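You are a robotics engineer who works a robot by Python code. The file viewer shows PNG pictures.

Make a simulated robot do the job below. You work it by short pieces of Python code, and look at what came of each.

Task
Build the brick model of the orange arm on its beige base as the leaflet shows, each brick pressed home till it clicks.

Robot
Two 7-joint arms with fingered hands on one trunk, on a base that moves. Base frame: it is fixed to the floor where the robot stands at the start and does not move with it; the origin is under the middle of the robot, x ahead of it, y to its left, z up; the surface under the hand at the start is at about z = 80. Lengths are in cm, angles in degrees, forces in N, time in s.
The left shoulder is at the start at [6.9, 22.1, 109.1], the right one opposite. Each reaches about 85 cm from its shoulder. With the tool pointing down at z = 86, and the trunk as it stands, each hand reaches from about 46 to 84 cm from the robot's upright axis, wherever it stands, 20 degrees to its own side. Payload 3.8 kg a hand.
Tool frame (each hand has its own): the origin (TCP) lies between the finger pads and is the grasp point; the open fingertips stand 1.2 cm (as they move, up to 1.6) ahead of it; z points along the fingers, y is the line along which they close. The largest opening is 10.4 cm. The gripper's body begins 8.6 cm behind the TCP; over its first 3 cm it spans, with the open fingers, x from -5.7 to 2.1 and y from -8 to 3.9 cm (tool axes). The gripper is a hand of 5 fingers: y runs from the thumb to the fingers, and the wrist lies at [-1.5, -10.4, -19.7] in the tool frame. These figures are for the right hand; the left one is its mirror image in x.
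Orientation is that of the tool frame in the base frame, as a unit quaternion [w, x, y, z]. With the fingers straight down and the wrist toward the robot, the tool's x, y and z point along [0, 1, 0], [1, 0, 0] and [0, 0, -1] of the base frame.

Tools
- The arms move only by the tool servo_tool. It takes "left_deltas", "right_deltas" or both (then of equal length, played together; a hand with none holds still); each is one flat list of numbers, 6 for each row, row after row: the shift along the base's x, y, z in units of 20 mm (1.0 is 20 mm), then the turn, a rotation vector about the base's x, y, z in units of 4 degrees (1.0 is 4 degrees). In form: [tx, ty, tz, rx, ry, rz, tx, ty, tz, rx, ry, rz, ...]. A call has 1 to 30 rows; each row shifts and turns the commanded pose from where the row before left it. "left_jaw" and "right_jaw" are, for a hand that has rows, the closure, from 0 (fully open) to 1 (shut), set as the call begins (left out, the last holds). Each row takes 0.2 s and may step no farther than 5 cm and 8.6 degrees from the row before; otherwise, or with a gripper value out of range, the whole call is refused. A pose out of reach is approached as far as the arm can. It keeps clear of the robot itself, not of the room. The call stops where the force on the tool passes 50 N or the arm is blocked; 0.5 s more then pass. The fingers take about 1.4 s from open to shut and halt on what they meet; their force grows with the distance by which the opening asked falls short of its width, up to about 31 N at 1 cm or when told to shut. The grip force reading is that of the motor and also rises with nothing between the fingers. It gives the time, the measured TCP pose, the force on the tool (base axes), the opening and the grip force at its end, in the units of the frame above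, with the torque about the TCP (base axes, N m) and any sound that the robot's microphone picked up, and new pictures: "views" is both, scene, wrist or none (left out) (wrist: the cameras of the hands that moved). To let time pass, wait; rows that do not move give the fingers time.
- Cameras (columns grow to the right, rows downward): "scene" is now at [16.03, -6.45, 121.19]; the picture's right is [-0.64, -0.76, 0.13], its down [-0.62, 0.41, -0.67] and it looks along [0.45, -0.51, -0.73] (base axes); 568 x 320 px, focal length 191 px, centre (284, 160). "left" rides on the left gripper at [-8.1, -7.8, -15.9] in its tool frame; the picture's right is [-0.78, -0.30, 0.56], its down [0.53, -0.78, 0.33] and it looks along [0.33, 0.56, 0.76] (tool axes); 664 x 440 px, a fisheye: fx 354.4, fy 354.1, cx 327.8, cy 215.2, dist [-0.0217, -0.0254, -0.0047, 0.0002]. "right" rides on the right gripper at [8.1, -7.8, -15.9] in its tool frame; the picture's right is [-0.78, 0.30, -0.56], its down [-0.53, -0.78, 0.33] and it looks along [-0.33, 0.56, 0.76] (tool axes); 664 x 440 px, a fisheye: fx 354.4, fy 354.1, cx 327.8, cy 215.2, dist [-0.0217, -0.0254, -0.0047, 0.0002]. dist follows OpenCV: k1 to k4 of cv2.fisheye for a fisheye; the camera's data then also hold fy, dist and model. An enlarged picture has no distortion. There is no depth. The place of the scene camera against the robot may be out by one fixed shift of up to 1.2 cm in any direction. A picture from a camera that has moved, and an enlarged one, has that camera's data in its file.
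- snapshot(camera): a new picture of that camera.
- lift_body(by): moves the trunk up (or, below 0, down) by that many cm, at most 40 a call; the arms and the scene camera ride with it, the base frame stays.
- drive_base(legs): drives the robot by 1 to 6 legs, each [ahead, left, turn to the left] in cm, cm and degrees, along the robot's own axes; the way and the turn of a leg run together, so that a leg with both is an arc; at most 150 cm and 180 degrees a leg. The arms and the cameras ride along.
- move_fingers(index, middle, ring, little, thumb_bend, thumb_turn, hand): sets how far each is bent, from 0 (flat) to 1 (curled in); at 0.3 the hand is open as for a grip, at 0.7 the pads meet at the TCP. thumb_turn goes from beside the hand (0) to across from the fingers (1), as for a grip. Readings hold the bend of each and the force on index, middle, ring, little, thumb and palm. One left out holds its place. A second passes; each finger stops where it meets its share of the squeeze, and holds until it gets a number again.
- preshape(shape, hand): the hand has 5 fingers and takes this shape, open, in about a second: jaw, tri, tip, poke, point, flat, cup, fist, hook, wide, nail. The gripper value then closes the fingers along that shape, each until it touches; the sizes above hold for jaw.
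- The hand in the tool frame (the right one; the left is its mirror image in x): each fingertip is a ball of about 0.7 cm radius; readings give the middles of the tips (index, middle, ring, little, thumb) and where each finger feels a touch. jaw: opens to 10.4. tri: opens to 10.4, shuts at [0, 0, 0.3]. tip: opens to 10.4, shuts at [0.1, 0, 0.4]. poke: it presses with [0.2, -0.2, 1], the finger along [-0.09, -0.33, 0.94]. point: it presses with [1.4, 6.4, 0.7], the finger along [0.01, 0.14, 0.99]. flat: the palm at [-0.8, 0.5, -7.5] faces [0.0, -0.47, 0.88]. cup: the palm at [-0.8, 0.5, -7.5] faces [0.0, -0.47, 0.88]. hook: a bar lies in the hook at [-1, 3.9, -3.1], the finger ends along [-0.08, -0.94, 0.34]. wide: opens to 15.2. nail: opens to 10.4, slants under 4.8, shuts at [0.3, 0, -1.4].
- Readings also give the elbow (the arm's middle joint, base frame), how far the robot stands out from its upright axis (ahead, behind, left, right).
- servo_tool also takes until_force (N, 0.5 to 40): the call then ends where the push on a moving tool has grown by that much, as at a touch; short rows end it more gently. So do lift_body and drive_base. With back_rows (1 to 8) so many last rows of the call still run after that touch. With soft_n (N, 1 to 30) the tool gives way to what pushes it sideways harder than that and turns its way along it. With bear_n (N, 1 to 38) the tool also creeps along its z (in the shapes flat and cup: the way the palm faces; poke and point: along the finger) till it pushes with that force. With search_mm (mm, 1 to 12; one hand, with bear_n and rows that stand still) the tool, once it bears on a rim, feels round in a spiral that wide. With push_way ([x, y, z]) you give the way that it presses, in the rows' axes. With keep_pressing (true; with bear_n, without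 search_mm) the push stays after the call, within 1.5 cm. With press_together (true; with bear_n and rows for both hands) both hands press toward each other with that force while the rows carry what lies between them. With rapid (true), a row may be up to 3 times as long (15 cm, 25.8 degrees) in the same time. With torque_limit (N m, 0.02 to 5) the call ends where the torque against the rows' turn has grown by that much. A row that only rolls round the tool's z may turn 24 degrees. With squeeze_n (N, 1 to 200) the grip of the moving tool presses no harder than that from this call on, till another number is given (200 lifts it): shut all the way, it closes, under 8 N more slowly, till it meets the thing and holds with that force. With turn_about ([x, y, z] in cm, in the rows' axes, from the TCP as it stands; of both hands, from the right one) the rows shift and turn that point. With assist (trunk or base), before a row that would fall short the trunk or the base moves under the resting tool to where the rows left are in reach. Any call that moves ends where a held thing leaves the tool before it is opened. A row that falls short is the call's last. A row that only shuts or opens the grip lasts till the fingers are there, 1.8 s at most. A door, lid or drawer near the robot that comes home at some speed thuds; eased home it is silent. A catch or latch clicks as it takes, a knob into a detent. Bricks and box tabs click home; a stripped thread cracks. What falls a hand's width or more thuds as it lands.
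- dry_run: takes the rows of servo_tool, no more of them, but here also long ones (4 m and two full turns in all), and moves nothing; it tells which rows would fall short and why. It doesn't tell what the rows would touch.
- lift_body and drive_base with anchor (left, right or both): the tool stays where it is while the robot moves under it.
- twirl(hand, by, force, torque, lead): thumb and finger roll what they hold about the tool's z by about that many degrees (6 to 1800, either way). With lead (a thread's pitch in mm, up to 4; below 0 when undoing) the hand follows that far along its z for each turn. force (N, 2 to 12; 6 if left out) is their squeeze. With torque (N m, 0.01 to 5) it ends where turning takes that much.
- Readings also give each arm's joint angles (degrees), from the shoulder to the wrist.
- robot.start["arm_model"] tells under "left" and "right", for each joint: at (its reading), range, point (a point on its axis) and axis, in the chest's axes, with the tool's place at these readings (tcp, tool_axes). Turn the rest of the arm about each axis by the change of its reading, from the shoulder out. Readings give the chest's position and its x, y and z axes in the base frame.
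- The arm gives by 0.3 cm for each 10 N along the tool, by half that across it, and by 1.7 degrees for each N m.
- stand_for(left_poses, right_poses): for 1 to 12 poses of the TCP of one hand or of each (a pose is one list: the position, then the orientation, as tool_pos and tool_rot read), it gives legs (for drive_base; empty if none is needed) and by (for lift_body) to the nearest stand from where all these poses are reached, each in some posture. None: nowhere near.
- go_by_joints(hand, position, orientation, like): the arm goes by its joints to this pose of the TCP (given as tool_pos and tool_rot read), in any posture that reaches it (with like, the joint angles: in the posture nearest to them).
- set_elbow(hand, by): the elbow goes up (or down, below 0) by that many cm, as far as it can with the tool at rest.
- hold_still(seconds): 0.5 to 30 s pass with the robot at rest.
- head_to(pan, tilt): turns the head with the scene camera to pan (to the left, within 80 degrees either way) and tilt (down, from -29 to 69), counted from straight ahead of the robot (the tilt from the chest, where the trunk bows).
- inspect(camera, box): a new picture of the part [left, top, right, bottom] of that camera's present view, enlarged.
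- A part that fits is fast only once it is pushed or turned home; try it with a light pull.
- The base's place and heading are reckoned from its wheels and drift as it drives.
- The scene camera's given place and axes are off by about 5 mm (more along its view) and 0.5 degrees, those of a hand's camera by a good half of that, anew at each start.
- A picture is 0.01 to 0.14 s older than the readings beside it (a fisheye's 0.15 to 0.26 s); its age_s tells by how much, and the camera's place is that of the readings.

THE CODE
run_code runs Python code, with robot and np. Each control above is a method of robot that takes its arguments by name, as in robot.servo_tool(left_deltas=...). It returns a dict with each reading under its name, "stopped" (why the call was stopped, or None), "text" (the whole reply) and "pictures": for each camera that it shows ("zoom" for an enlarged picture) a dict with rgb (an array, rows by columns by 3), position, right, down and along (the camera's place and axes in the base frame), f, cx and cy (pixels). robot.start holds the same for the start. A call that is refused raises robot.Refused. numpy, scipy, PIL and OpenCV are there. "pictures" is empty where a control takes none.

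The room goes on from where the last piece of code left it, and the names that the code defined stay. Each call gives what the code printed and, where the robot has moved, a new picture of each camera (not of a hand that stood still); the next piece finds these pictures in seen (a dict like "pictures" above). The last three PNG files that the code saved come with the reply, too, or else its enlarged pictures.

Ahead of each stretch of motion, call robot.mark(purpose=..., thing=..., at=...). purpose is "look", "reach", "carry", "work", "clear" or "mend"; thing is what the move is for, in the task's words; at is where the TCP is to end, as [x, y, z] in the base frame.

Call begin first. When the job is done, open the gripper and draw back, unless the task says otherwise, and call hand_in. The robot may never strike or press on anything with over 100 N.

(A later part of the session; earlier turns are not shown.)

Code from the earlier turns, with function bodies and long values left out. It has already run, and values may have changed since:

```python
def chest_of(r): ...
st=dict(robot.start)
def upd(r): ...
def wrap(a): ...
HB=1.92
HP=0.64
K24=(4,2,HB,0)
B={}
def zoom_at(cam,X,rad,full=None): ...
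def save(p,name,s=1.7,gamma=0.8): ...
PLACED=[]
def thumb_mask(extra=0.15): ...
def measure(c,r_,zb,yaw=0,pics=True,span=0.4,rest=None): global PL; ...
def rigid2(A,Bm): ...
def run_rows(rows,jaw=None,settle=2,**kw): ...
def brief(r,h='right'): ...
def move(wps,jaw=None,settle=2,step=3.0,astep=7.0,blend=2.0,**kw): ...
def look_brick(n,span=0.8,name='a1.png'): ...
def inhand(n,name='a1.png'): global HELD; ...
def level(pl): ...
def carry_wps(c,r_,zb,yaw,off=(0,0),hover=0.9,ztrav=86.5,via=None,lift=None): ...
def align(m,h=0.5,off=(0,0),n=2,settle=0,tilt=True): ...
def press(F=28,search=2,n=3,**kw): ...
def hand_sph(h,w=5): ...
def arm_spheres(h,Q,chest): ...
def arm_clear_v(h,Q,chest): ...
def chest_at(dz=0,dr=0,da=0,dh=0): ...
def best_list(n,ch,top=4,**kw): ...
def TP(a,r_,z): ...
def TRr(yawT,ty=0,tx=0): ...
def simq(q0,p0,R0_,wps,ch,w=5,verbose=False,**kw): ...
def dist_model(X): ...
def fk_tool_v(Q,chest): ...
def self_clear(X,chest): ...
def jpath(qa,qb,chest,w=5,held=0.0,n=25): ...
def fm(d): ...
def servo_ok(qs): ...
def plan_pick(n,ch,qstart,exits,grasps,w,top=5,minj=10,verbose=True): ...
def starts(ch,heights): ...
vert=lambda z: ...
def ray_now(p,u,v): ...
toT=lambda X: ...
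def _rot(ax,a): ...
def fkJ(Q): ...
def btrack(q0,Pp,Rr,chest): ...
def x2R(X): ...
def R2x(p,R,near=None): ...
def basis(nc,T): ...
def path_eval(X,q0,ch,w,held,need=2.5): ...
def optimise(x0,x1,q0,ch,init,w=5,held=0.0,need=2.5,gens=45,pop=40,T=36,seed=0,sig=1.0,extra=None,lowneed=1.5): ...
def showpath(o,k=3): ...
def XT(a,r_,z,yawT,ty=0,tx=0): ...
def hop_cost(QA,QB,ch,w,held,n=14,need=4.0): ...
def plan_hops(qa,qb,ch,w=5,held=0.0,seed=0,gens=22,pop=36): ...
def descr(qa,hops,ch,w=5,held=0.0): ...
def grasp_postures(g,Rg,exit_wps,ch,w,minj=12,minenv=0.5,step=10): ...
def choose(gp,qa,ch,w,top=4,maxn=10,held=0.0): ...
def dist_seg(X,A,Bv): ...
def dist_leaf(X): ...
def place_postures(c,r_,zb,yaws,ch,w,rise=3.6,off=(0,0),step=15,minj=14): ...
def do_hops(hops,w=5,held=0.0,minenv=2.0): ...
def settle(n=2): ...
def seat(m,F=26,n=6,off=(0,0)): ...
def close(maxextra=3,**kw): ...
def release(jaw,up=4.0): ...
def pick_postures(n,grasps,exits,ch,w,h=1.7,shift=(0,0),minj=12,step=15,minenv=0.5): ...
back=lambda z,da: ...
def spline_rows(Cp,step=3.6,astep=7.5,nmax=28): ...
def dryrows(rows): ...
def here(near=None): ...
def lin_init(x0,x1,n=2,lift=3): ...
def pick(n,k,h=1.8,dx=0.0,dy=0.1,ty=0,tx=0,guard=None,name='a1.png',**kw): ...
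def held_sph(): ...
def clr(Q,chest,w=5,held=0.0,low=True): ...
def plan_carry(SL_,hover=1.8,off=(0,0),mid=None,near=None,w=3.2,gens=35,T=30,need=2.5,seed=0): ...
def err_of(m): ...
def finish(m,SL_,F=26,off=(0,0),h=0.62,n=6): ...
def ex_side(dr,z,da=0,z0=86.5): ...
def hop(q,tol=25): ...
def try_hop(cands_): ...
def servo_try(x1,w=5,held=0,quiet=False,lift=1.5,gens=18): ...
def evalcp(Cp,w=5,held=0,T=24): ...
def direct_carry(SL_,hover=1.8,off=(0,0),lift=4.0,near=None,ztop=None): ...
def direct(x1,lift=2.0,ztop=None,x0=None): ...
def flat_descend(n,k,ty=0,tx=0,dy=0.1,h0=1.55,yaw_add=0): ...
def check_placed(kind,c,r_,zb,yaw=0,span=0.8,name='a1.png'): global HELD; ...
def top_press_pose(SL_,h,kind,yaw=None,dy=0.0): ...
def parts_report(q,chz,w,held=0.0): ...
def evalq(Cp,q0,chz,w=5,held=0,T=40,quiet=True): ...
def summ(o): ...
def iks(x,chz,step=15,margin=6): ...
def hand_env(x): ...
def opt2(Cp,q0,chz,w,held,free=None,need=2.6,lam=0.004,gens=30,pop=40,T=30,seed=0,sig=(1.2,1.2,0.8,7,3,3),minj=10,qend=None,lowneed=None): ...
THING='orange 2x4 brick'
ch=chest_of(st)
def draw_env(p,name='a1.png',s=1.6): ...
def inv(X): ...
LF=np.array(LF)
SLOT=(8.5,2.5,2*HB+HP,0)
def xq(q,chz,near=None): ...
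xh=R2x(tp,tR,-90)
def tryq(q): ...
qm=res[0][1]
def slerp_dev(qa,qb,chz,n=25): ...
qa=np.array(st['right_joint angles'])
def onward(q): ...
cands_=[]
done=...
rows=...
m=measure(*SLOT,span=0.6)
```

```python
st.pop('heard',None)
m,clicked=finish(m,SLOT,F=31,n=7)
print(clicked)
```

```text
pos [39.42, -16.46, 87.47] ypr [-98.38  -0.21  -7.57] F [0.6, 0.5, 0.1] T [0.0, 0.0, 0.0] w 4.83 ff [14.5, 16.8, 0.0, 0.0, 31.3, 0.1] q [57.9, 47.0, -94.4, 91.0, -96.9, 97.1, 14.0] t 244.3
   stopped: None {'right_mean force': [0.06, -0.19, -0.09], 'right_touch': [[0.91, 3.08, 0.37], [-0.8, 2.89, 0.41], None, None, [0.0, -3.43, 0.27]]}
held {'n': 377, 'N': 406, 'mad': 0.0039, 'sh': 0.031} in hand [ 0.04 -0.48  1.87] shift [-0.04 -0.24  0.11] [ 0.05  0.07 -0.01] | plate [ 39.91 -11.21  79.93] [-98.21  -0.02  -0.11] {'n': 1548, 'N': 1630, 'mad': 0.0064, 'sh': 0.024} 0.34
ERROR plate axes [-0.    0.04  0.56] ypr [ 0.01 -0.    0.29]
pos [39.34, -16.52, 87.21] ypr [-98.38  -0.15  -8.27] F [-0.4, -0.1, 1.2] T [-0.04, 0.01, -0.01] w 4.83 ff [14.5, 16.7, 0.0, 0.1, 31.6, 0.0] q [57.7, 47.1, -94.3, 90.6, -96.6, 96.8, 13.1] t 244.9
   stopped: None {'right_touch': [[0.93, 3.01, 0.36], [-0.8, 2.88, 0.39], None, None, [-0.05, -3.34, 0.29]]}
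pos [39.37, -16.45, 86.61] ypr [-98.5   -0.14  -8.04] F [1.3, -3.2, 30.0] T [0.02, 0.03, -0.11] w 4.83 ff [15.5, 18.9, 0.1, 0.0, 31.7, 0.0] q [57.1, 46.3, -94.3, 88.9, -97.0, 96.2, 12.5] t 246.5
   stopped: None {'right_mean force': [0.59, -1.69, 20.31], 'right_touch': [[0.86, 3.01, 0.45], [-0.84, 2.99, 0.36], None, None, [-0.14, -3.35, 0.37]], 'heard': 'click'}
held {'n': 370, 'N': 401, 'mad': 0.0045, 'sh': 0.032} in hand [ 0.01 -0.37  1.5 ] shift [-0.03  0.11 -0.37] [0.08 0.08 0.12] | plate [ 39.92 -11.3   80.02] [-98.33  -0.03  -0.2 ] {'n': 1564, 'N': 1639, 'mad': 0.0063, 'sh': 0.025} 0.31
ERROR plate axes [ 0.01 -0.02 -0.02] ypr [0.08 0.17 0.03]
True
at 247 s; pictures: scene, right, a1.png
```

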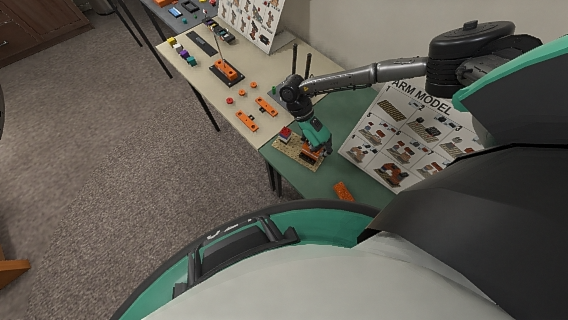

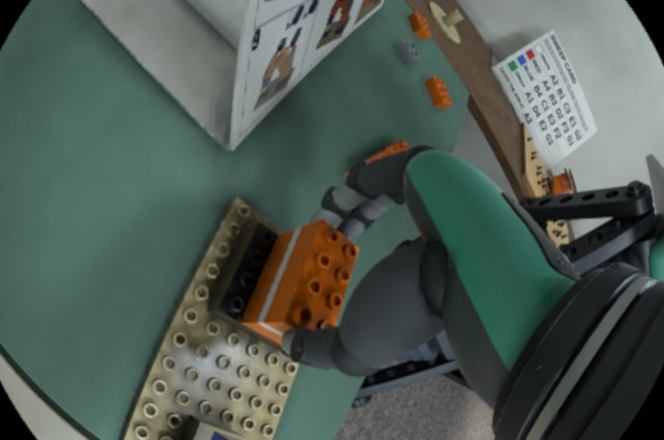

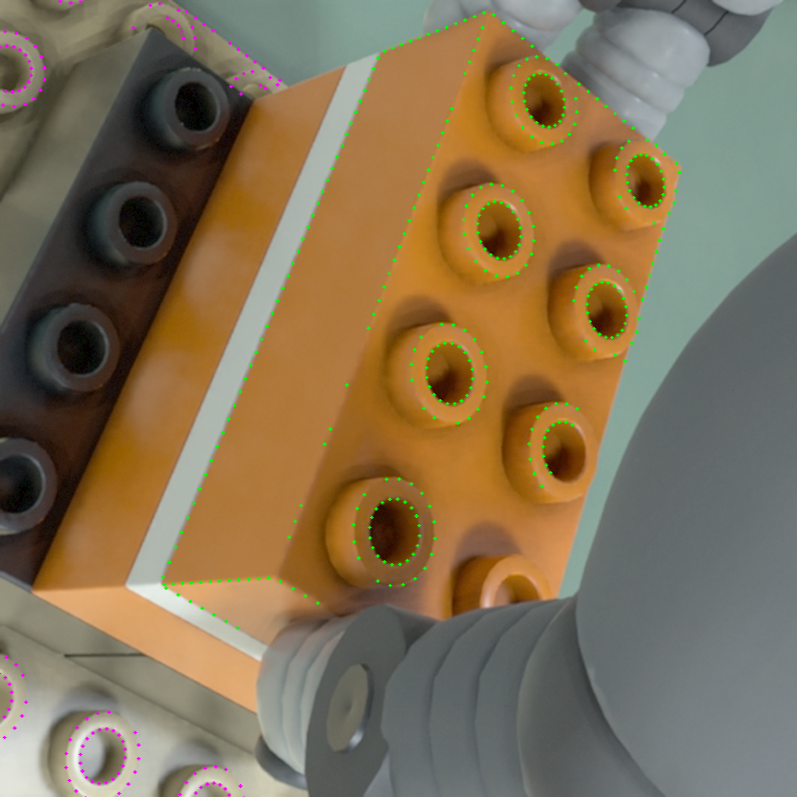

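```python
PLACED.append((K24,8.5,2.5,2*HB+HP,0))
_=release(0.24,up=3.5)
ch=chest_of(st)
def try_reach(n,ks,zh=85.3,w=4.8,ty=0,tx=0,via=None,lift=1.0,show=False):
    out={}
    b=B[n]; x0=here()
    for k in ks:
        yw=b['yaw']+90*k; yw=x0[3]+wrap(yw-x0[3])
        x1=np.array([b['pos'][0],b['pos'][1],zh,yw,ty,tx])
        Cp=direct(x1,lift=lift)
        if via is not None: Cp[1,:3]+=via[0]; Cp[2,:3]+=via[1]
        xg=x1.copy(); xg[2]=81.8
        oo=evalq(Cp,st['right_joint angles'],ch,w,0,T=30)
        o2=evalq(np.array([x1,(2*x1+xg)/3,(x1+2*xg)/3,xg]),oo['Q'][-1],ch,w,0,T=5)
        print(n,k,'yawT %.0f'%(yw+20),summ(oo),'low %.1f'%oo['low'][2:].min(),'| bottom env %.1f mj %.0f err %.2f'%(o2['env'].min(),o2['mj'].min(),o2['err']))
        out[k]=oo
    return out
for n in ('o23a','o23b','grayF'): _=try_reach(n,range(4))
```

```text
pos [39.37, -16.42, 90.09] ypr [-98.27  -0.13  -8.15] F [-0.2, -0.4, 0.3] T [0.02, 0.0, -0.02] w 7.96 ff [0.0, 0.0, 0.0, 0.0, 0.0, 0.0] q [59.6, 49.5, -92.9, 95.1, -95.2, 99.7, 14.8] t 248.0
   stopped: None {}
o23a 0 yawT -36 env 9.0 self 3.3 mj 0 |q6| 91 err 2.02 step 9 [ 59.  49. -93.  94. -95. 100.  15.] -> [  33.   55. -147.  126. -164.   93.   49.] low 1.1 | bottom env 10.4 mj 0 err 2.02
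o23a 1 yawT 54 env 8.8 self -7.4 mj 0 |q6| 100 err 14.89 step 11 [ 59.  49. -93.  94. -95. 100.  15.] -> [  26.   31. -147.  116. -164.  115.   -6.] low -1.3 | bottom env 13.0 mj 0 err 14.82
o23a 2 yawT -216 env 7.2 self 11.5 mj 2 |q6| 23 err 0.44 step 16 [ 59.  49. -93.  94. -95. 100.  15.] -> [  30.   94. -145.  107.   48.   38.  -47.] low 1.7 | bottom env 10.4 mj 2 err 0.03
o23a 3 yawT -126 env 9.2 self 11.3 mj 15 |q6| 37 err 0.10 step 5 [ 59.  49. -93.  94. -95. 100.  15.] -> [  27.   95. -122.  126. -122.   37.   55.] low 1.7 | bottom env 9.5 mj 24 err 0.02
o23b 0 yawT -46 env 6.3 self 12.0 mj 0 |q6| 55 err 5.78 step 31 [ 59.  49. -93.  94. -95. 100.  15.] -> [ -65.   89.  -46.  113. -164.   55.   25.] low 1.2 | bottom env 5.6 mj 0 err 5.78
o23b 1 yawT 44 env 6.9 self 3.4 mj 0 |q6| 93 err 14.89 step 12 [ 59.  49. -93.  94. -95. 100.  15.] -> [  -8.   32. -147.   73. -164.  115.   26.] low -1.7 | bottom env 7.1 mj 0 err 14.72
o23b 2 yawT -226 env 5.0 self 16.1 mj 2 |q6| 41 err 0.84 step 19 [ 59.  49. -93.  94. -95. 100.  15.] -> [  -2.   73. -144.   66.   68.   81.  -36.] low 1.7 | bottom env 6.5 mj 3 err 0.04
o23b 3 yawT -136 env 4.5 self 16.3 mj 10 |q6| 21 err 0.17 step 6 [ 59.  49. -93.  94. -95. 100.  15.] -> [  29.   99. -137.   98.  -57.   21.  -15.] low 1.7 | bottom env 5.7 mj 9 err 0.03
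grayF 0 yawT -16 env 5.3 self 7.9 mj 0 |q6| 88 err 6.20 step 10 [ 59.  49. -93.  94. -95. 100.  15.] -> [  39.   63. -147.  122. -164.   93.   25.] low -0.2 | bottom env 3.7 mj 0 err 6.20
grayF 1 yawT 74 env 7.2 self -3.0 mj 0 |q6| 97 err 18.70 step 12 [ 59.  49. -93.  94. -95. 100.  15.] -> [  33.   39. -147.  116. -164.  114.  -27.] low -1.3 | bottom env 8.6 mj 0 err 18.66
grayF 2 yawT -196 env 4.8 self 15.7 mj 8 |q6| 36 err 0.11 step 5 [ 59.  49. -93.  94. -95. 100.  15.] -> [  45.  105. -139.  100.  -10.   36.   -6.] low 1.7 | bottom env 2.7 mj 6 err 0.04
grayF 3 yawT -106 env 5.0 self 16.0 mj 15 |q6| 48 err 0.09 step 5 [ 59.  49. -93.  94. -95. 100.  15.] -> [  33.   99. -120.  122. -122.   48.   33.] low 1.7 | bottom env 3.2 mj 25 err 0.01
at 248 s; pictures: scene, right
```

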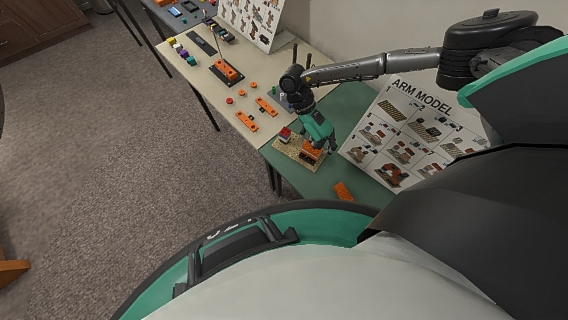

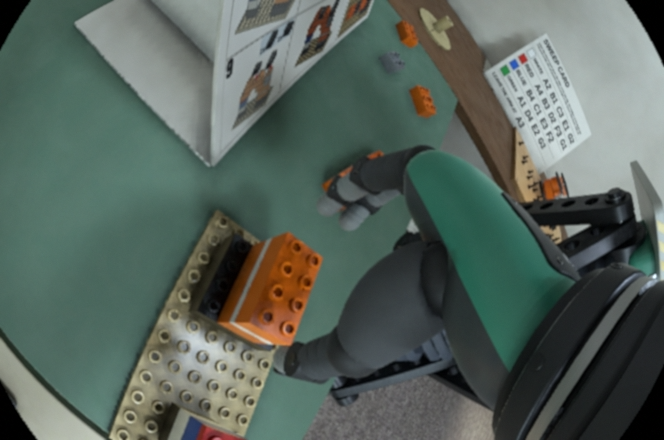

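```python
def go_reach(n,k,jaw=0.53,w=4.8,**kw):
    oo=try_reach(n,[k],w=w,**kw)[k]
    assert oo['env'].min()>2.0 and oo['err']<0.6 and oo['low'][2:].min()>0.8
    rows=np.array(spline_rows(oo['Cp'])).reshape(-1,6); dryrows(rows)
    robot.mark(purpose='reach',thing=THING,at=[float(v) for v in B[n]['pos']+np.array([0,0,1.75])])
    r=run_rows(rows,jaw=jaw)
    look_brick(n,span=1.2)
THING='orange 2x3 brick'
go_reach('o23a',3)
```

```text
o23a 3 yawT -126 env 9.2 self 11.3 mj 15 |q6| 37 err 0.10 step 5 [ 59.  49. -93.  94. -95. 100.  15.] -> [  27.   95. -122.  126. -122.   37.   55.] low 1.7 | bottom env 9.5 mj 24 err 0.02
15 rows: every row is in reach
pos [19.2, -56.16, 85.26] ypr [-146.05    0.05    0.1 ] F [0.2, 0.3, 1.2] T [0.02, -0.01, 0.01] w 4.88 ff [0.1, 0.0, 0.1, 0.0, 0.1, 0.1] q [27.5, 94.9, -123.2, 126.0, -123.1, 36.6, 55.0] t 251.6
   stopped: None {'right_mean force': [-0.46, 0.15, -0.13]}
o23a [ 19.11 -55.74  79.94] moved [-0.06  0.41  0.02] yaw -56.71 was -56.4 {'n': 338, 'N': 366, 'mad': 0.0044, 'sh': 0.028, 's': 0.66}
at 252 s; pictures: scene, right, a1.png
```

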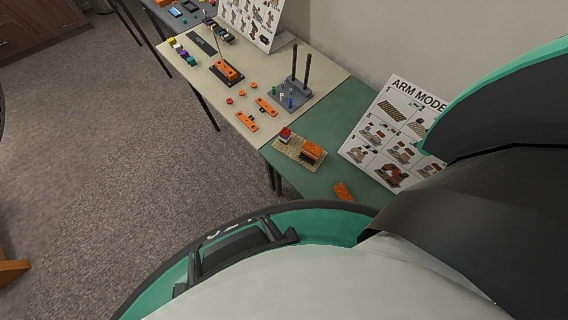

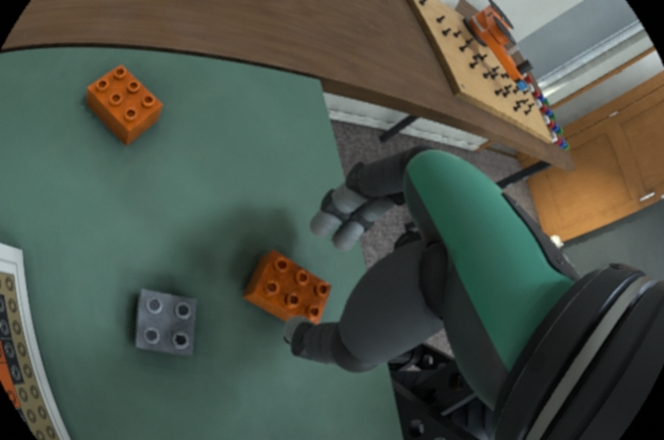

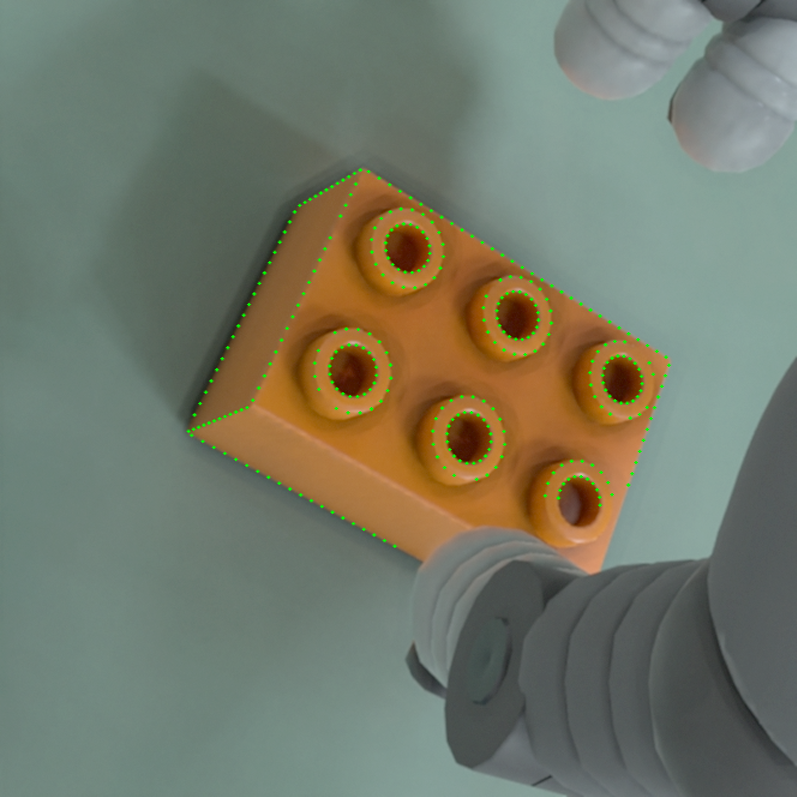

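```python
_=pick('o23a',3,h=1.75,dx=-0.75)
SLOT=(2,2.5,3*HB+HP,0)
Cp=direct_carry(SLOT,hover=1.6,lift=4.0)
oo=evalq(Cp,st['right_joint angles'],ch,3.2,2.0,T=30,quiet=False); showpath(oo,3)
z=zoom_at('scene',inv((LF[0]+LF[1]+LF[2]+LF[3])/4+(LF[0]-LF[1])*0.2),17); save(z,'a2.png',s=1.8)
```

```text
sim rows 2 err 0.00 jm 21 maxstep 5 arm clr 13.9 hand clr 10.1 self True qend [  27.   85. -124.  119. -122.   34.   60.]
pos [18.52, -55.08, 81.61] ypr [-146.72    0.05   -0.16] F [-0.3, -0.6, -1.2] T [-0.03, 0.03, 0.01] w 4.88 ff [0.1, 0.0, 0.1, 0.0, 0.0, 0.1] q [26.6, 85.7, -123.2, 119.7, -123.2, 34.1, 60.5] t 252.6
   stopped: None {}
pos [18.55, -55.08, 81.65] ypr [-146.72    0.05   -0.16] F [0.8, 0.7, 0.5] T [0.02, -0.02, 0.0] w 2.15 ff [14.7, 13.9, 0.1, 0.0, 28.6, 0.0] q [26.7, 85.8, -123.2, 119.8, -123.2, 34.1, 60.4] t 254.4
   stopped: None {'right_mean force': [0.16, 0.07, 0.1], 'right_touch': [[1.01, 1.43, 0.37], [-0.82, 1.39, 0.45], None, None, [-0.04, -1.79, 0.29]]}
in hand [ 0.81 -0.27  1.76] world [ 19.22 -55.6   79.89] [-56.42   0.11   0.59] {'n': 325, 'N': 348, 'mad': 0.0034, 'sh': 0.029} tips [[0.95, 1.75, 0.4], [-0.79, 1.78, 0.46], [-2.5, -0.71, -6.01], [-3.56, -0.78, -6.58], [-0.02, -2.15, 0.31]]
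env 10.1 self 8.6 mj 18 |q6| 34 err 0.13 step 4 [  27.   85. -123.  119. -122.   34.   60.] -> [ 60.  46. -88.  76. -66.  70.  76.]
    [ 7.8 58.8 81.6] [-127.   -0.    0.] [  27.   85. -123.  119. -122.   34.   60.] env 10.1 low -2.6
    [ 7.9 56.7 85.2] [-128.   -0.    0.] [  30.   93. -121.  127. -119.   39.   57.] env 11.7 low 0.9
    [ 8.2 51.3 88.2] [-132.   -0.   -0.] [  35.   98. -115.  133. -109.   47.   55.] env 12.5 low 3.9
    [ 8.6 44.1 90.4] [-138.   -0.   -0.] [  41.   97. -107.  134.  -98.   55.   58.] env 12.9 low 6.2
    [ 9.1 36.5 91.8] [-144.   -0.   -0.] [  48.   91. -101.  131.  -87.   61.   64.] env 12.8 low 7.6
    [ 9.5 28.9 92.5] [-150.   -0.   -0.] [ 52.  83. -96. 123. -79.  65.  69.] env 12.5 low 8.3
    [10.  21.6 92.7] [-155.   -0.   -0.] [ 56.  73. -93. 113. -74.  67.  74.] env 12.1 low 4.1
    [10.4 14.7 92.7] [-161.   -0.   -0.] [ 58.  64. -90. 101. -70.  69.  77.] env 11.7 low 3.4
    [10.7  8.8 92.3] [-165.   -0.   -0.] [ 60.  55. -88.  89. -68.  70.  78.] env 12.7 low 3.1
    [11.   4.9 91.5] [-168.   -0.   -1.] [ 60.  48. -88.  79. -66.  71.  77.] env 12.8 low 2.2
    [11.   4.1 90.4] [-169.   -0.   -1.] [ 60.  46. -88.  76. -66.  70.  76.] env 11.8 low 1.1
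at 254 s; pictures: scene, right, a1.png, a2.png
```

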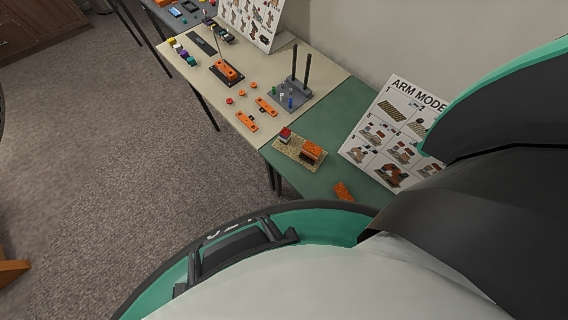

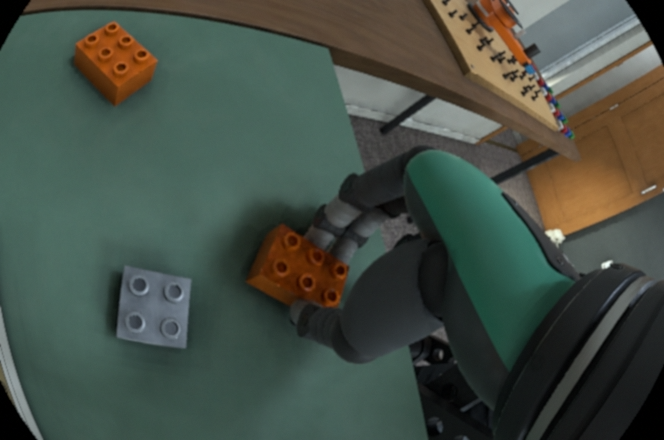

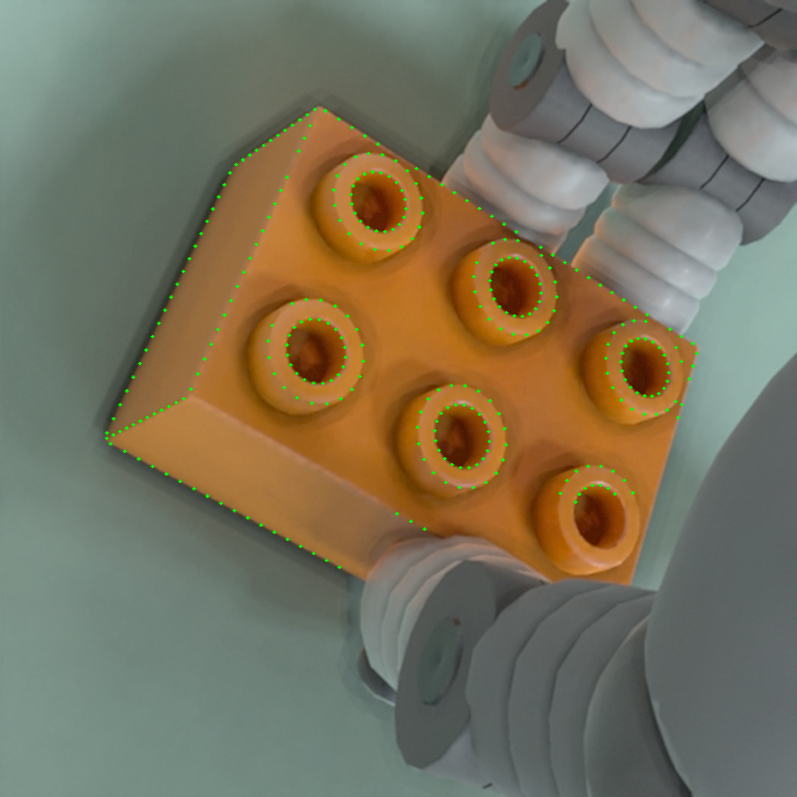

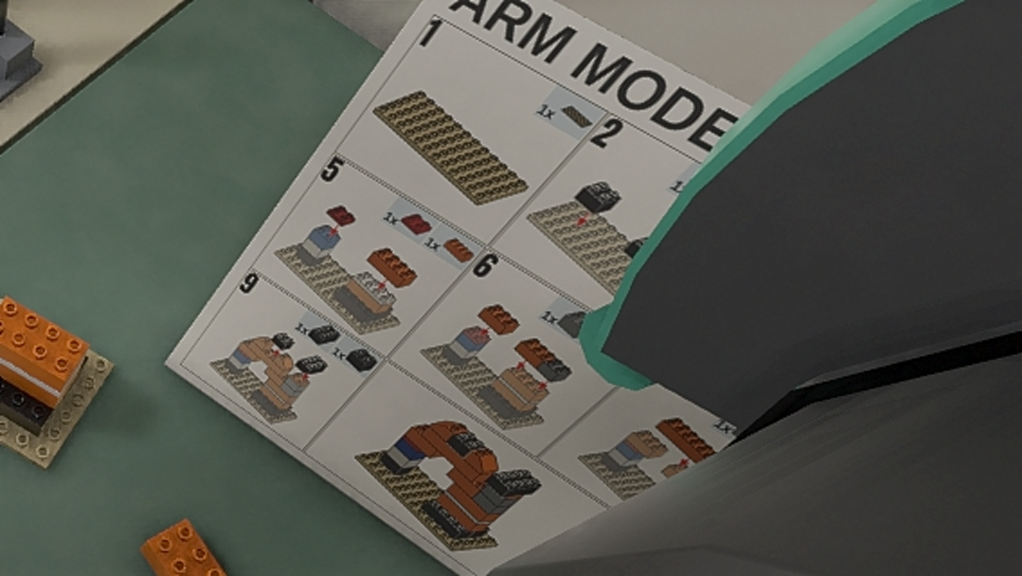

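```python
def carry(Cp,SL_,span=0.6):
    rows=np.array(spline_rows(Cp)).reshape(-1,6); dryrows(rows)
    robot.mark(purpose='carry',thing=THING,at=[float(v) for v in Cp[-1][:3]-np.array([0,0,1.6])])
    r=run_rows(rows)
    return measure(*SL_,span=span)
m=carry(Cp,SLOT)
```

```text
19 rows: every row is in reach
pos [40.45, -5.14, 90.46] ypr [171.08  -0.73  -0.02] F [0.2, 0.2, -0.4] T [-0.01, 0.0, 0.07] w 2.07 ff [15.9, 13.6, 0.0, 0.0, 29.5, 0.0] q [60.3, 47.1, -88.0, 77.4, -65.7, 69.7, 77.1] t 259.0
   stopped: None {'right_mean force': [0.26, -0.05, -0.1], 'right_touch': [[1.0, 1.4, 0.44], [-0.76, 1.41, 0.39], None, None, [0.17, -1.79, 0.3]]}
held {'n': 322, 'N': 334, 'mad': 0.0049, 'sh': 0.025} in hand [ 0.82 -0.52  1.75] shift [ 0.01 -0.25 -0.01] [ 0.66  0.57 -0.24] | plate [ 40.18 -11.48  80.  ] [-98.54   0.17  -0.05] {'n': 1529, 'N': 1602, 'mad': 0.0065, 'sh': 0.02} 0.42
ERROR plate axes [ 0.08 -0.19  1.64] ypr [ 0.58  0.39 -0.38]
at 259 s; pictures: scene, right, a1.png
```

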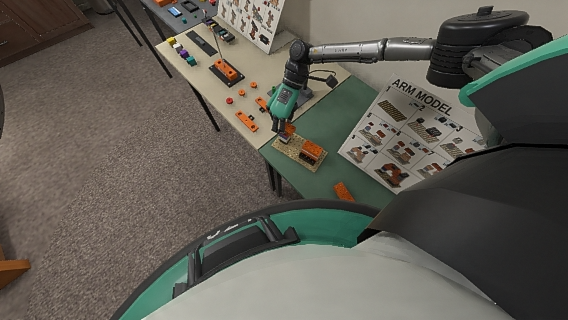

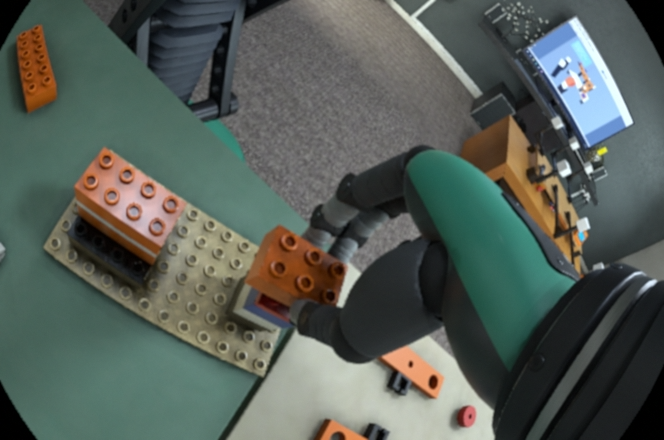

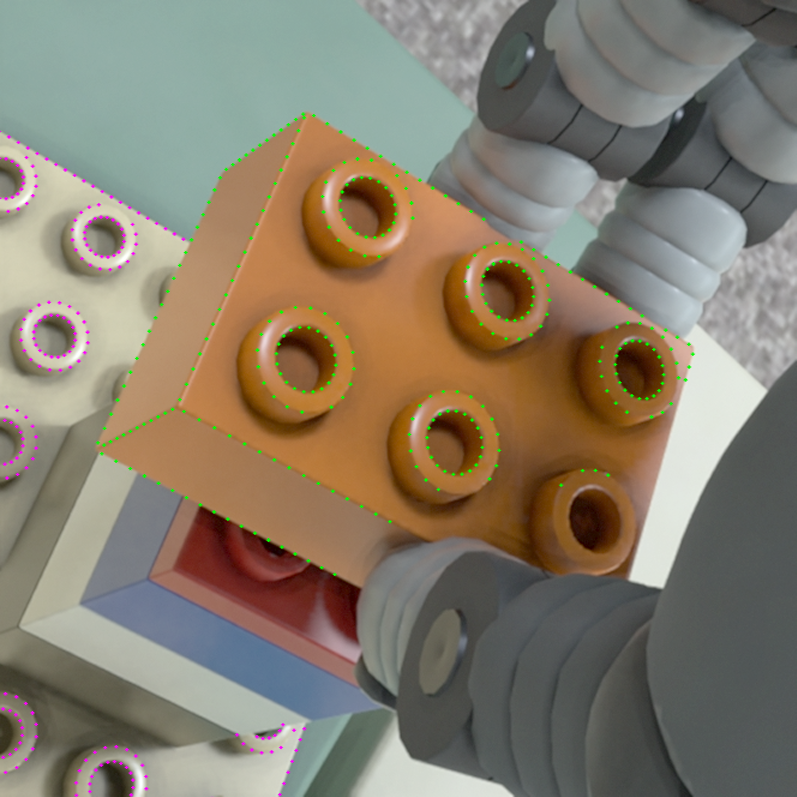

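```python
st.pop('heard',None)
m,clicked=finish(m,SLOT,F=25,n=6)
print(clicked)
```

```text
pos [40.78, -5.08, 89.31] ypr [170.5   -0.46   0.36] F [0.9, 0.9, -0.5] T [0.02, 0.0, 0.0] w 2.06 ff [16.1, 13.8, 0.0, 0.0, 29.7, 0.1] q [59.5, 45.7, -88.2, 75.0, -65.9, 69.2, 76.4] t 260.0
   stopped: None {'right_mean force': [-0.06, -0.26, -0.27], 'right_touch': [[0.74, 1.37, 0.45], [-0.77, 1.34, 0.39], None, None, [0.37, -1.88, 0.28]]}
held {'n': 347, 'N': 353, 'mad': 0.005, 'sh': 0.031} in hand [ 0.95 -0.31  1.9 ] shift [0.13 0.21 0.15] [-7.23  0.31 -0.04] | plate [ 40.19 -11.51  79.75] [-98.55   0.19   0.05] {'n': 1512, 'N': 1599, 'mad': 0.0065, 'sh': 0.02} 0.38
ERROR plate axes [ 0.1  -0.08  0.61] ypr [-7.21  0.26 -0.25]
CHECK
False
at 260 s; pictures: scene, right, 568_zoom.png, 569_zoom.png
```

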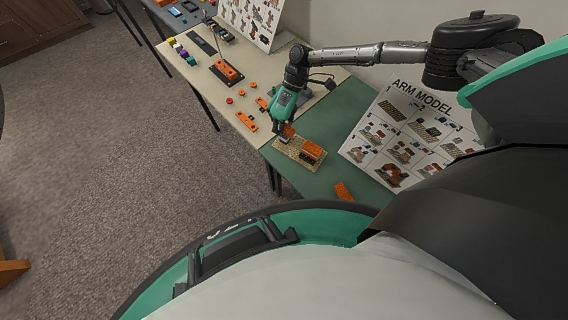

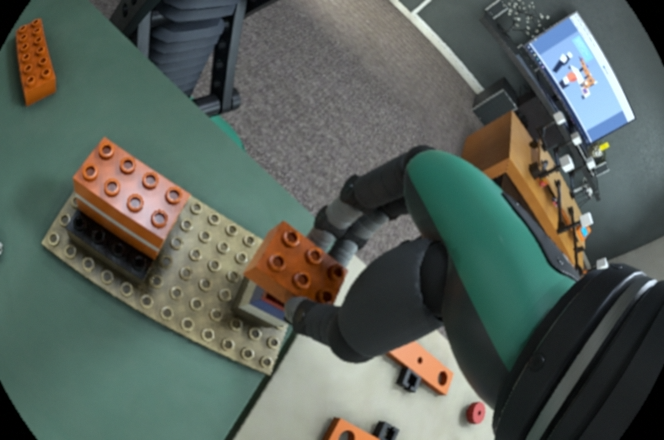

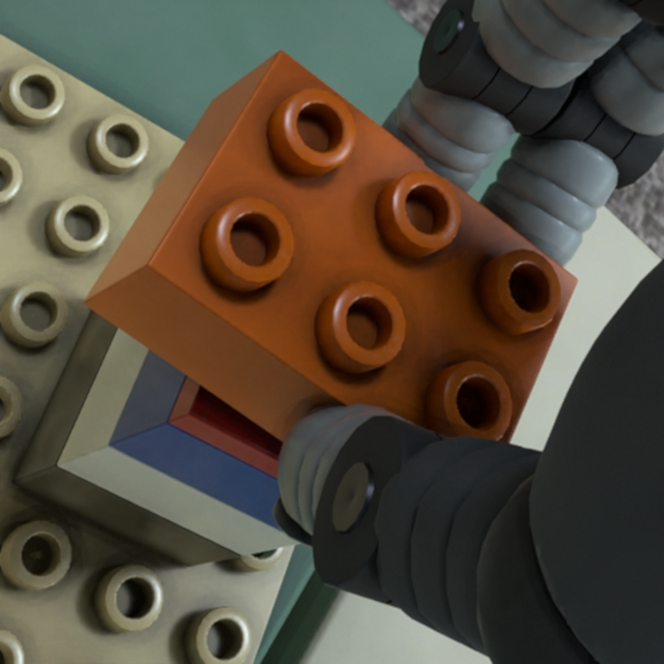

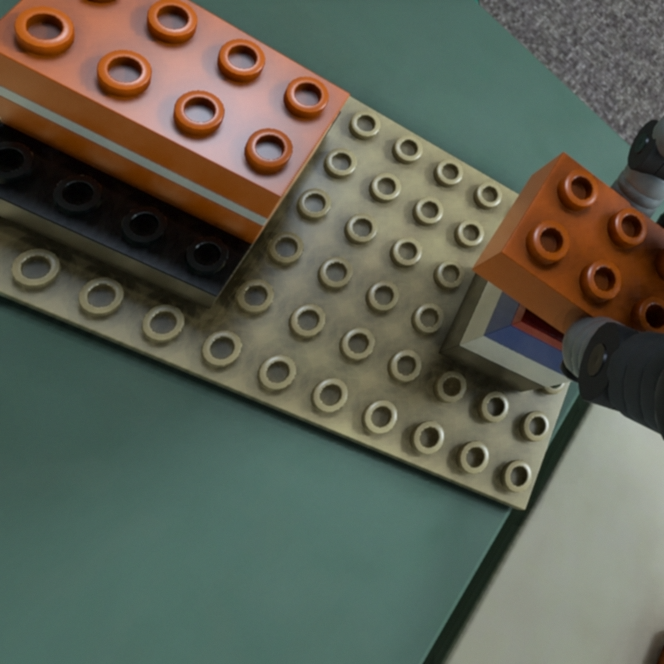

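```python
m=measure(*SLOT,pics=False)
_=align(m,h=0.62,n=2,settle=2)
m=measure(*SLOT)
print(st['right_fingertips'])
```

```text
held {'n': 345, 'N': 353, 'mad': 0.005, 'sh': 0.03} in hand [ 0.95 -0.3   1.92] shift [-0.    0.01  0.02] [ 0.02  0.03 -0.05] | plate [ 40.19 -11.51  79.75] [-98.54   0.12   0.08] {'n': 1514, 'N': 1600, 'mad': 0.0066, 'sh': 0.02} 0.4
ERROR plate axes [ 0.1  -0.09  0.59] ypr [-7.2   0.36 -0.34]
pos [40.81, -4.95, 89.36] ypr [177.89  -0.23   0.73] F [-0.4, -0.4, 0.5] T [-0.02, 0.03, 0.04] w 2.04 ff [14.3, 16.8, 0.0, 0.0, 31.1, 0.1] q [60.7, 42.8, -89.0, 71.8, -67.0, 74.1, 71.4] t 261.3
   stopped: None {'right_mean force': [-0.01, -0.29, 0.06], 'right_touch': [[1.0, 1.26, 0.39], [-0.93, 1.51, 0.42], None, None, [-0.3, -1.64, 0.25]]}
held {'n': 327, 'N': 337, 'mad': 0.005, 'sh': 0.027} in hand [ 0.62 -0.41  1.79] shift [-0.33 -0.11 -0.13] [12.89 -2.1   1.21] | plate [ 40.08 -11.29  79.93] [-98.48   0.11  -0.06] {'n': 1558, 'N': 1644, 'mad': 0.0065, 'sh': 0.023} 0.34
ERROR plate axes [-0.2   0.26  0.6 ] ypr [13.01 -2.08  1.27]
[[1.11, 1.69, 0.4], [-0.88, 1.91, 0.33], [-2.5, -0.4, -6.56], [-3.65, -0.56, -7.1], [-0.29, -2.1, 0.22]]
at 261 s; pictures: scene, right, a1.png
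```

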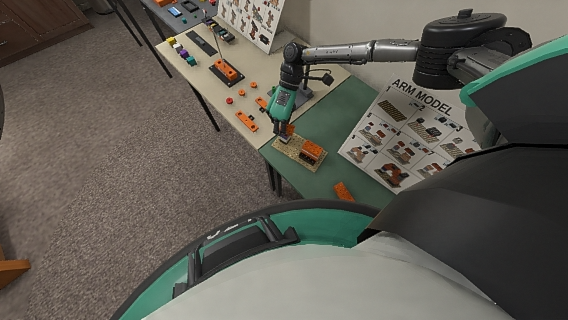

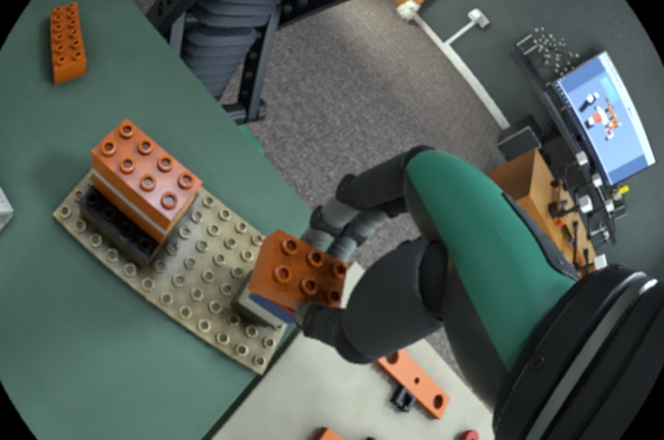

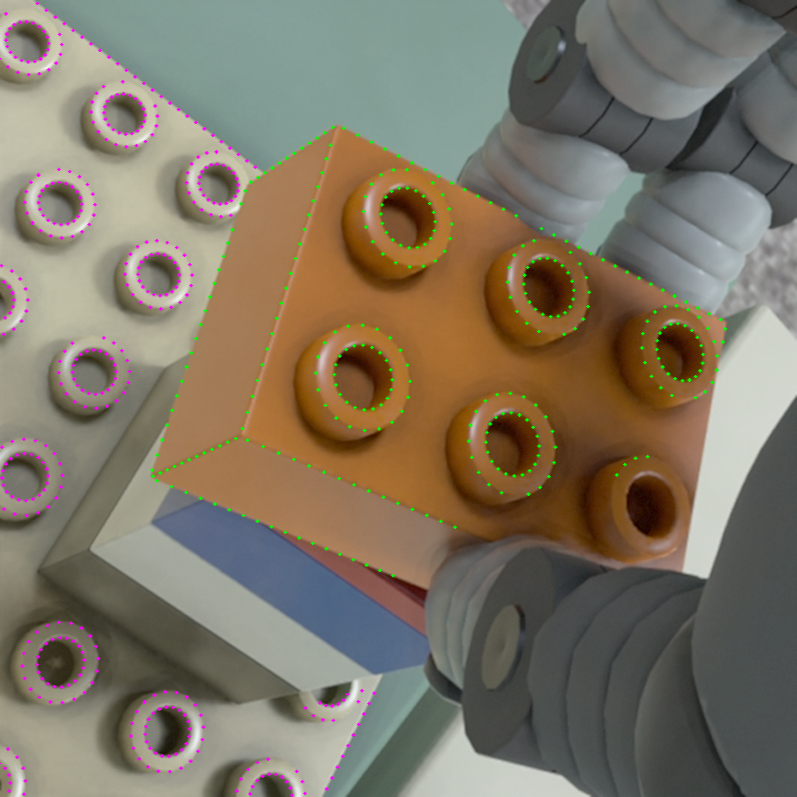

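```python
for i in range(4):
    _=upd(robot.hold_still(seconds=0.5))
    print(st['time'],st['right_fingertips'][:2],st['right_fingertips'][4],st['right_finger forces'],st['right_bend'])
m=measure(*SLOT,pics=False)
```

```text
261.8 [[1.11, 1.69, 0.4], [-0.88, 1.91, 0.33]] [-0.17, -2.18, 0.23] [15.4, 15.4, 0.1, 0.1, 30.6, 0.1] [0.62, 0.61, 1.0, 1.0, 0.58, 1.0]
262.3 [[0.78, 1.8, 0.38], [-0.85, 1.78, 0.38]] [-0.05, -2.19, 0.31] [16.2, 14.9, 0.0, 0.0, 31.0, 0.1] [0.62, 0.62, 1.0, 1.0, 0.58, 1.0]
262.8 [[0.68, 1.79, 0.41], [-1.1, 1.54, 0.27]] [0.33, -2.25, 0.26] [17.8, 12.3, 0.1, 0.0, 30.1, 0.1] [0.61, 0.64, 1.0, 1.0, 0.58, 1.0]
263.4 [[0.68, 1.79, 0.41], [-1.04, 1.72, 0.29]] [0.21, -2.18, 0.31] [16.5, 13.8, 0.0, 0.1, 30.5, 0.1] [0.61, 0.63, 1.0, 1.0, 0.58, 1.0]
held {'n': 322, 'N': 333, 'mad': 0.0049, 'sh': 0.03} in hand [ 0.73 -0.25  1.82] shift [0.11 0.16 0.04] [-12.14   2.25  -1.84] | plate [ 40.07 -11.32  79.92] [-98.43   0.07  -0.11] {'n': 1544, 'N': 1619, 'mad': 0.0064, 'sh': 0.022} 0.4
ERROR plate axes [-0.09  0.13  0.59] ypr [ 0.82  0.52 -0.11]
at 263 s; pictures: scene, 584_zoom.png, 585_zoom.png
```

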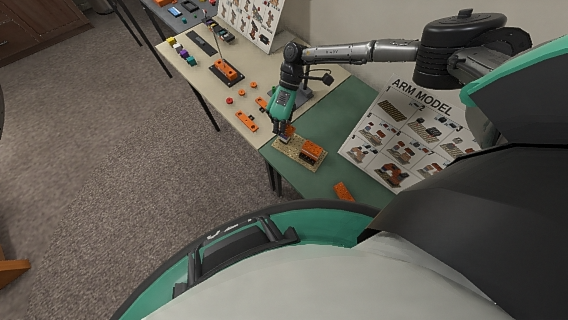

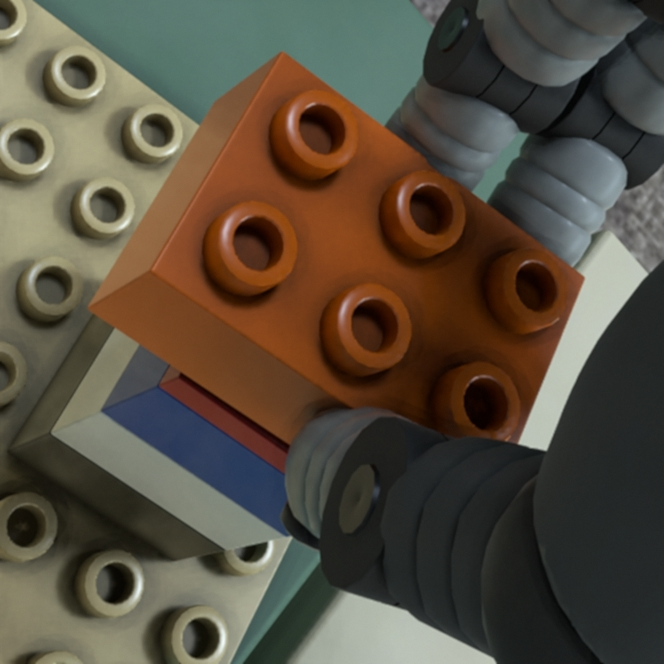

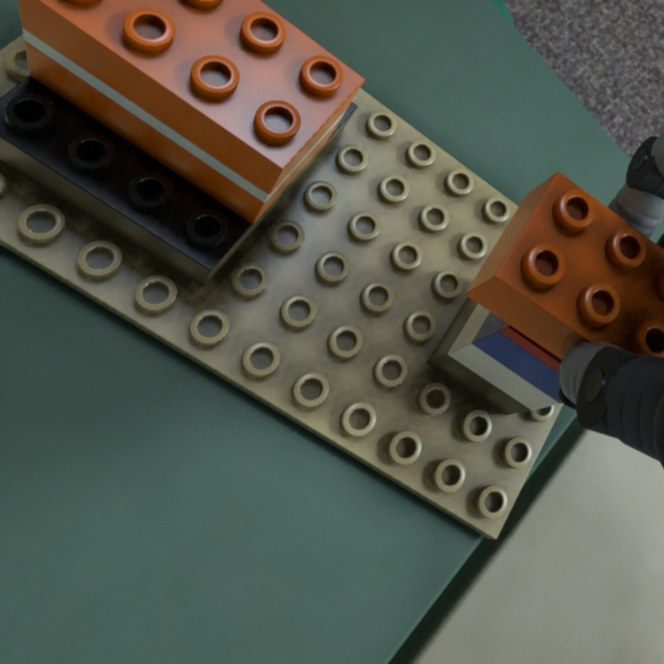

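```python
r=run_rows(np.zeros((3,6)),settle=0,jaw=1.0,squeeze_n=20)
for i in range(4):
    _=upd(robot.hold_still(seconds=0.5))
    print(st['time'],st['right_fingertips'][:2],st['right_fingertips'][4],st['right_finger forces'],st['right_bend'])
m=measure(*SLOT,pics=False)
```

```text
pos [40.82, -4.96, 89.37] ypr [177.81  -0.23   0.73] F [-0.9, -0.5, 0.1] T [0.02, 0.01, 0.02] w 2.08 ff [9.6, 10.7, 0.1, 0.0, 20.4, 0.0] q [60.7, 42.8, -89.0, 71.9, -67.0, 74.1, 71.4] t 264.3
   stopped: None {'right_mean force': [0.19, 0.26, 0.0], 'right_touch': [[0.83, 1.28, 0.42], [-0.79, 1.4, 0.42], None, None, [-0.24, -1.81, 0.26]]}
264.8 [[0.96, 1.75, 0.39], [-0.72, 1.83, 0.43]] [-0.03, -2.24, 0.32] [10.5, 10.2, 0.1, 0.1, 20.6, 0.1] [0.62, 0.61, 1.0, 1.0, 0.58, 1.0]
265.3 [[0.96, 1.75, 0.39], [-0.72, 1.83, 0.43]] [-0.03, -2.24, 0.32] [10.3, 10.2, 0.0, 0.0, 20.7, 0.1] [0.62, 0.61, 1.0, 1.0, 0.58, 1.0]
265.8 [[0.96, 1.75, 0.39], [-0.8, 1.8, 0.36]] [0.19, -2.31, 0.26] [11.1, 8.8, 0.1, 0.0, 19.9, 0.1] [0.62, 0.62, 1.0, 1.0, 0.57, 1.0]
266.4 [[0.96, 1.75, 0.39], [-0.8, 1.8, 0.36]] [0.19, -2.31, 0.26] [11.2, 8.8, 0.0, 0.0, 19.9, 0.0] [0.62, 0.62, 1.0, 1.0, 0.57, 1.0]
held {'n': 334, 'N': 343, 'mad': 0.0048, 'sh': 0.028} in hand [ 0.71 -0.35  1.83] shift [-0.02 -0.1   0.01] [ 5.67 -1.18  0.41] | plate [ 40.07 -11.32  79.93] [-98.43   0.02  -0.08] {'n': 1539, 'N': 1623, 'mad': 0.0065, 'sh': 0.023} 0.38
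ERROR plate axes [-0.12  0.23  0.58] ypr [ 6.48 -0.6   0.33]
at 266 s; pictures: scene, 593_zoom.png, 594_zoom.png
```

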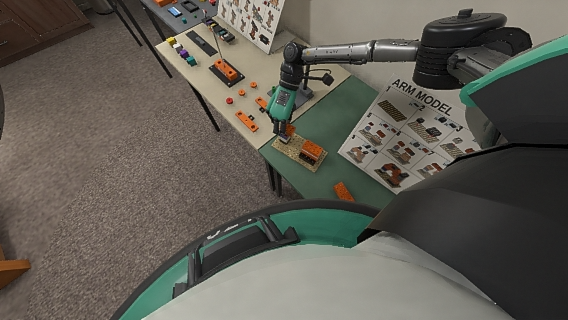

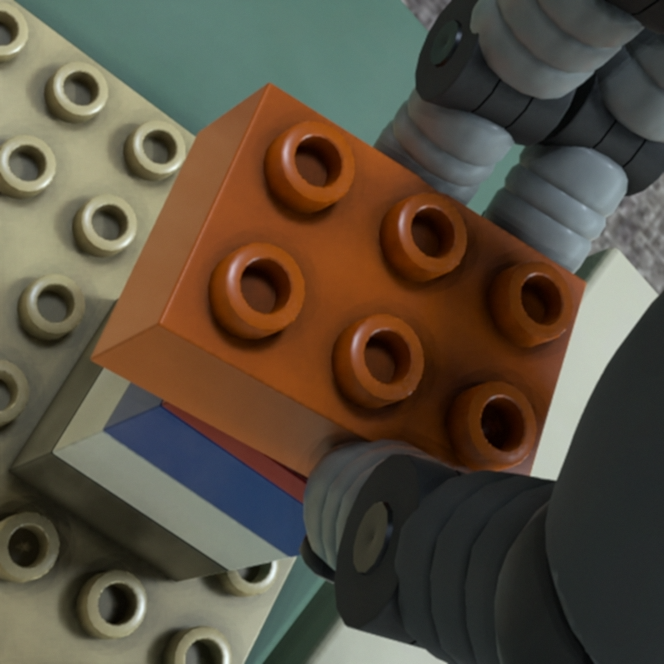

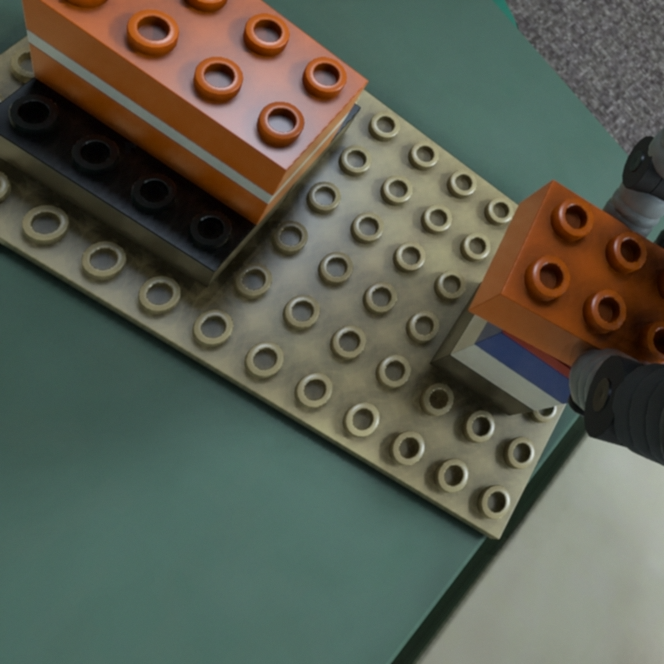

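```python
_=align(m,h=0.6,n=2,settle=2)
m=measure(*SLOT,pics=False); print(st['right_fingertips'])
_=upd(robot.hold_still(seconds=0.6))
m=measure(*SLOT); print(st['right_fingertips'])
```

```text
pos [40.61, -5.0, 89.37] ypr [171.4   -0.37   0.43] F [0.3, -0.2, 0.3] T [0.0, 0.01, 0.0] w 2.18 ff [11.1, 8.9, 0.1, 0.0, 19.9, 0.0] q [59.5, 45.4, -88.2, 74.9, -66.2, 69.8, 76.0] t 267.2
   stopped: None {'right_mean force': [0.46, -0.37, -0.04], 'right_touch': [[0.89, 1.31, 0.37], [-0.81, 1.37, 0.45], None, None, [0.11, -1.89, 0.31]]}
held {'n': 331, 'N': 340, 'mad': 0.005, 'sh': 0.027} in hand [ 0.72 -0.45  1.88] shift [ 0.01 -0.09  0.06] [-0.14  0.22  0.01] | plate [ 40.16 -11.38  79.8 ] [-98.7    0.06   0.12] {'n': 1528, 'N': 1603, 'mad': 0.0066, 'sh': 0.021} 0.39
ERROR plate axes [-0.04 -0.06  0.64] ypr [ 0.2  -0.11 -0.01]
[[0.96, 1.75, 0.39], [-0.92, 1.76, 0.4], [-2.5, -0.4, -6.56], [-3.65, -0.56, -7.1], [0.19, -2.31, 0.26]]
held {'n': 329, 'N': 341, 'mad': 0.005, 'sh': 0.027} in hand [ 0.73 -0.44  1.88] shift [0.01 0.01 0.  ] [ 0.05 -0.    0.03] | plate [ 40.12 -11.38  79.84] [-98.44   0.15   0.03] {'n': 1524, 'N': 1598, 'mad': 0.0065, 'sh': 0.021} 0.36
ERROR plate axes [-0.04 -0.02  0.58] ypr [-0.02 -0.21  0.12]
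[[0.96, 1.75, 0.39], [-0.92, 1.76, 0.4], [-2.5, -0.4, -6.56], [-3.65, -0.56, -7.1], [0.19, -2.31, 0.26]]
at 268 s; pictures: scene, right, a1.png
```

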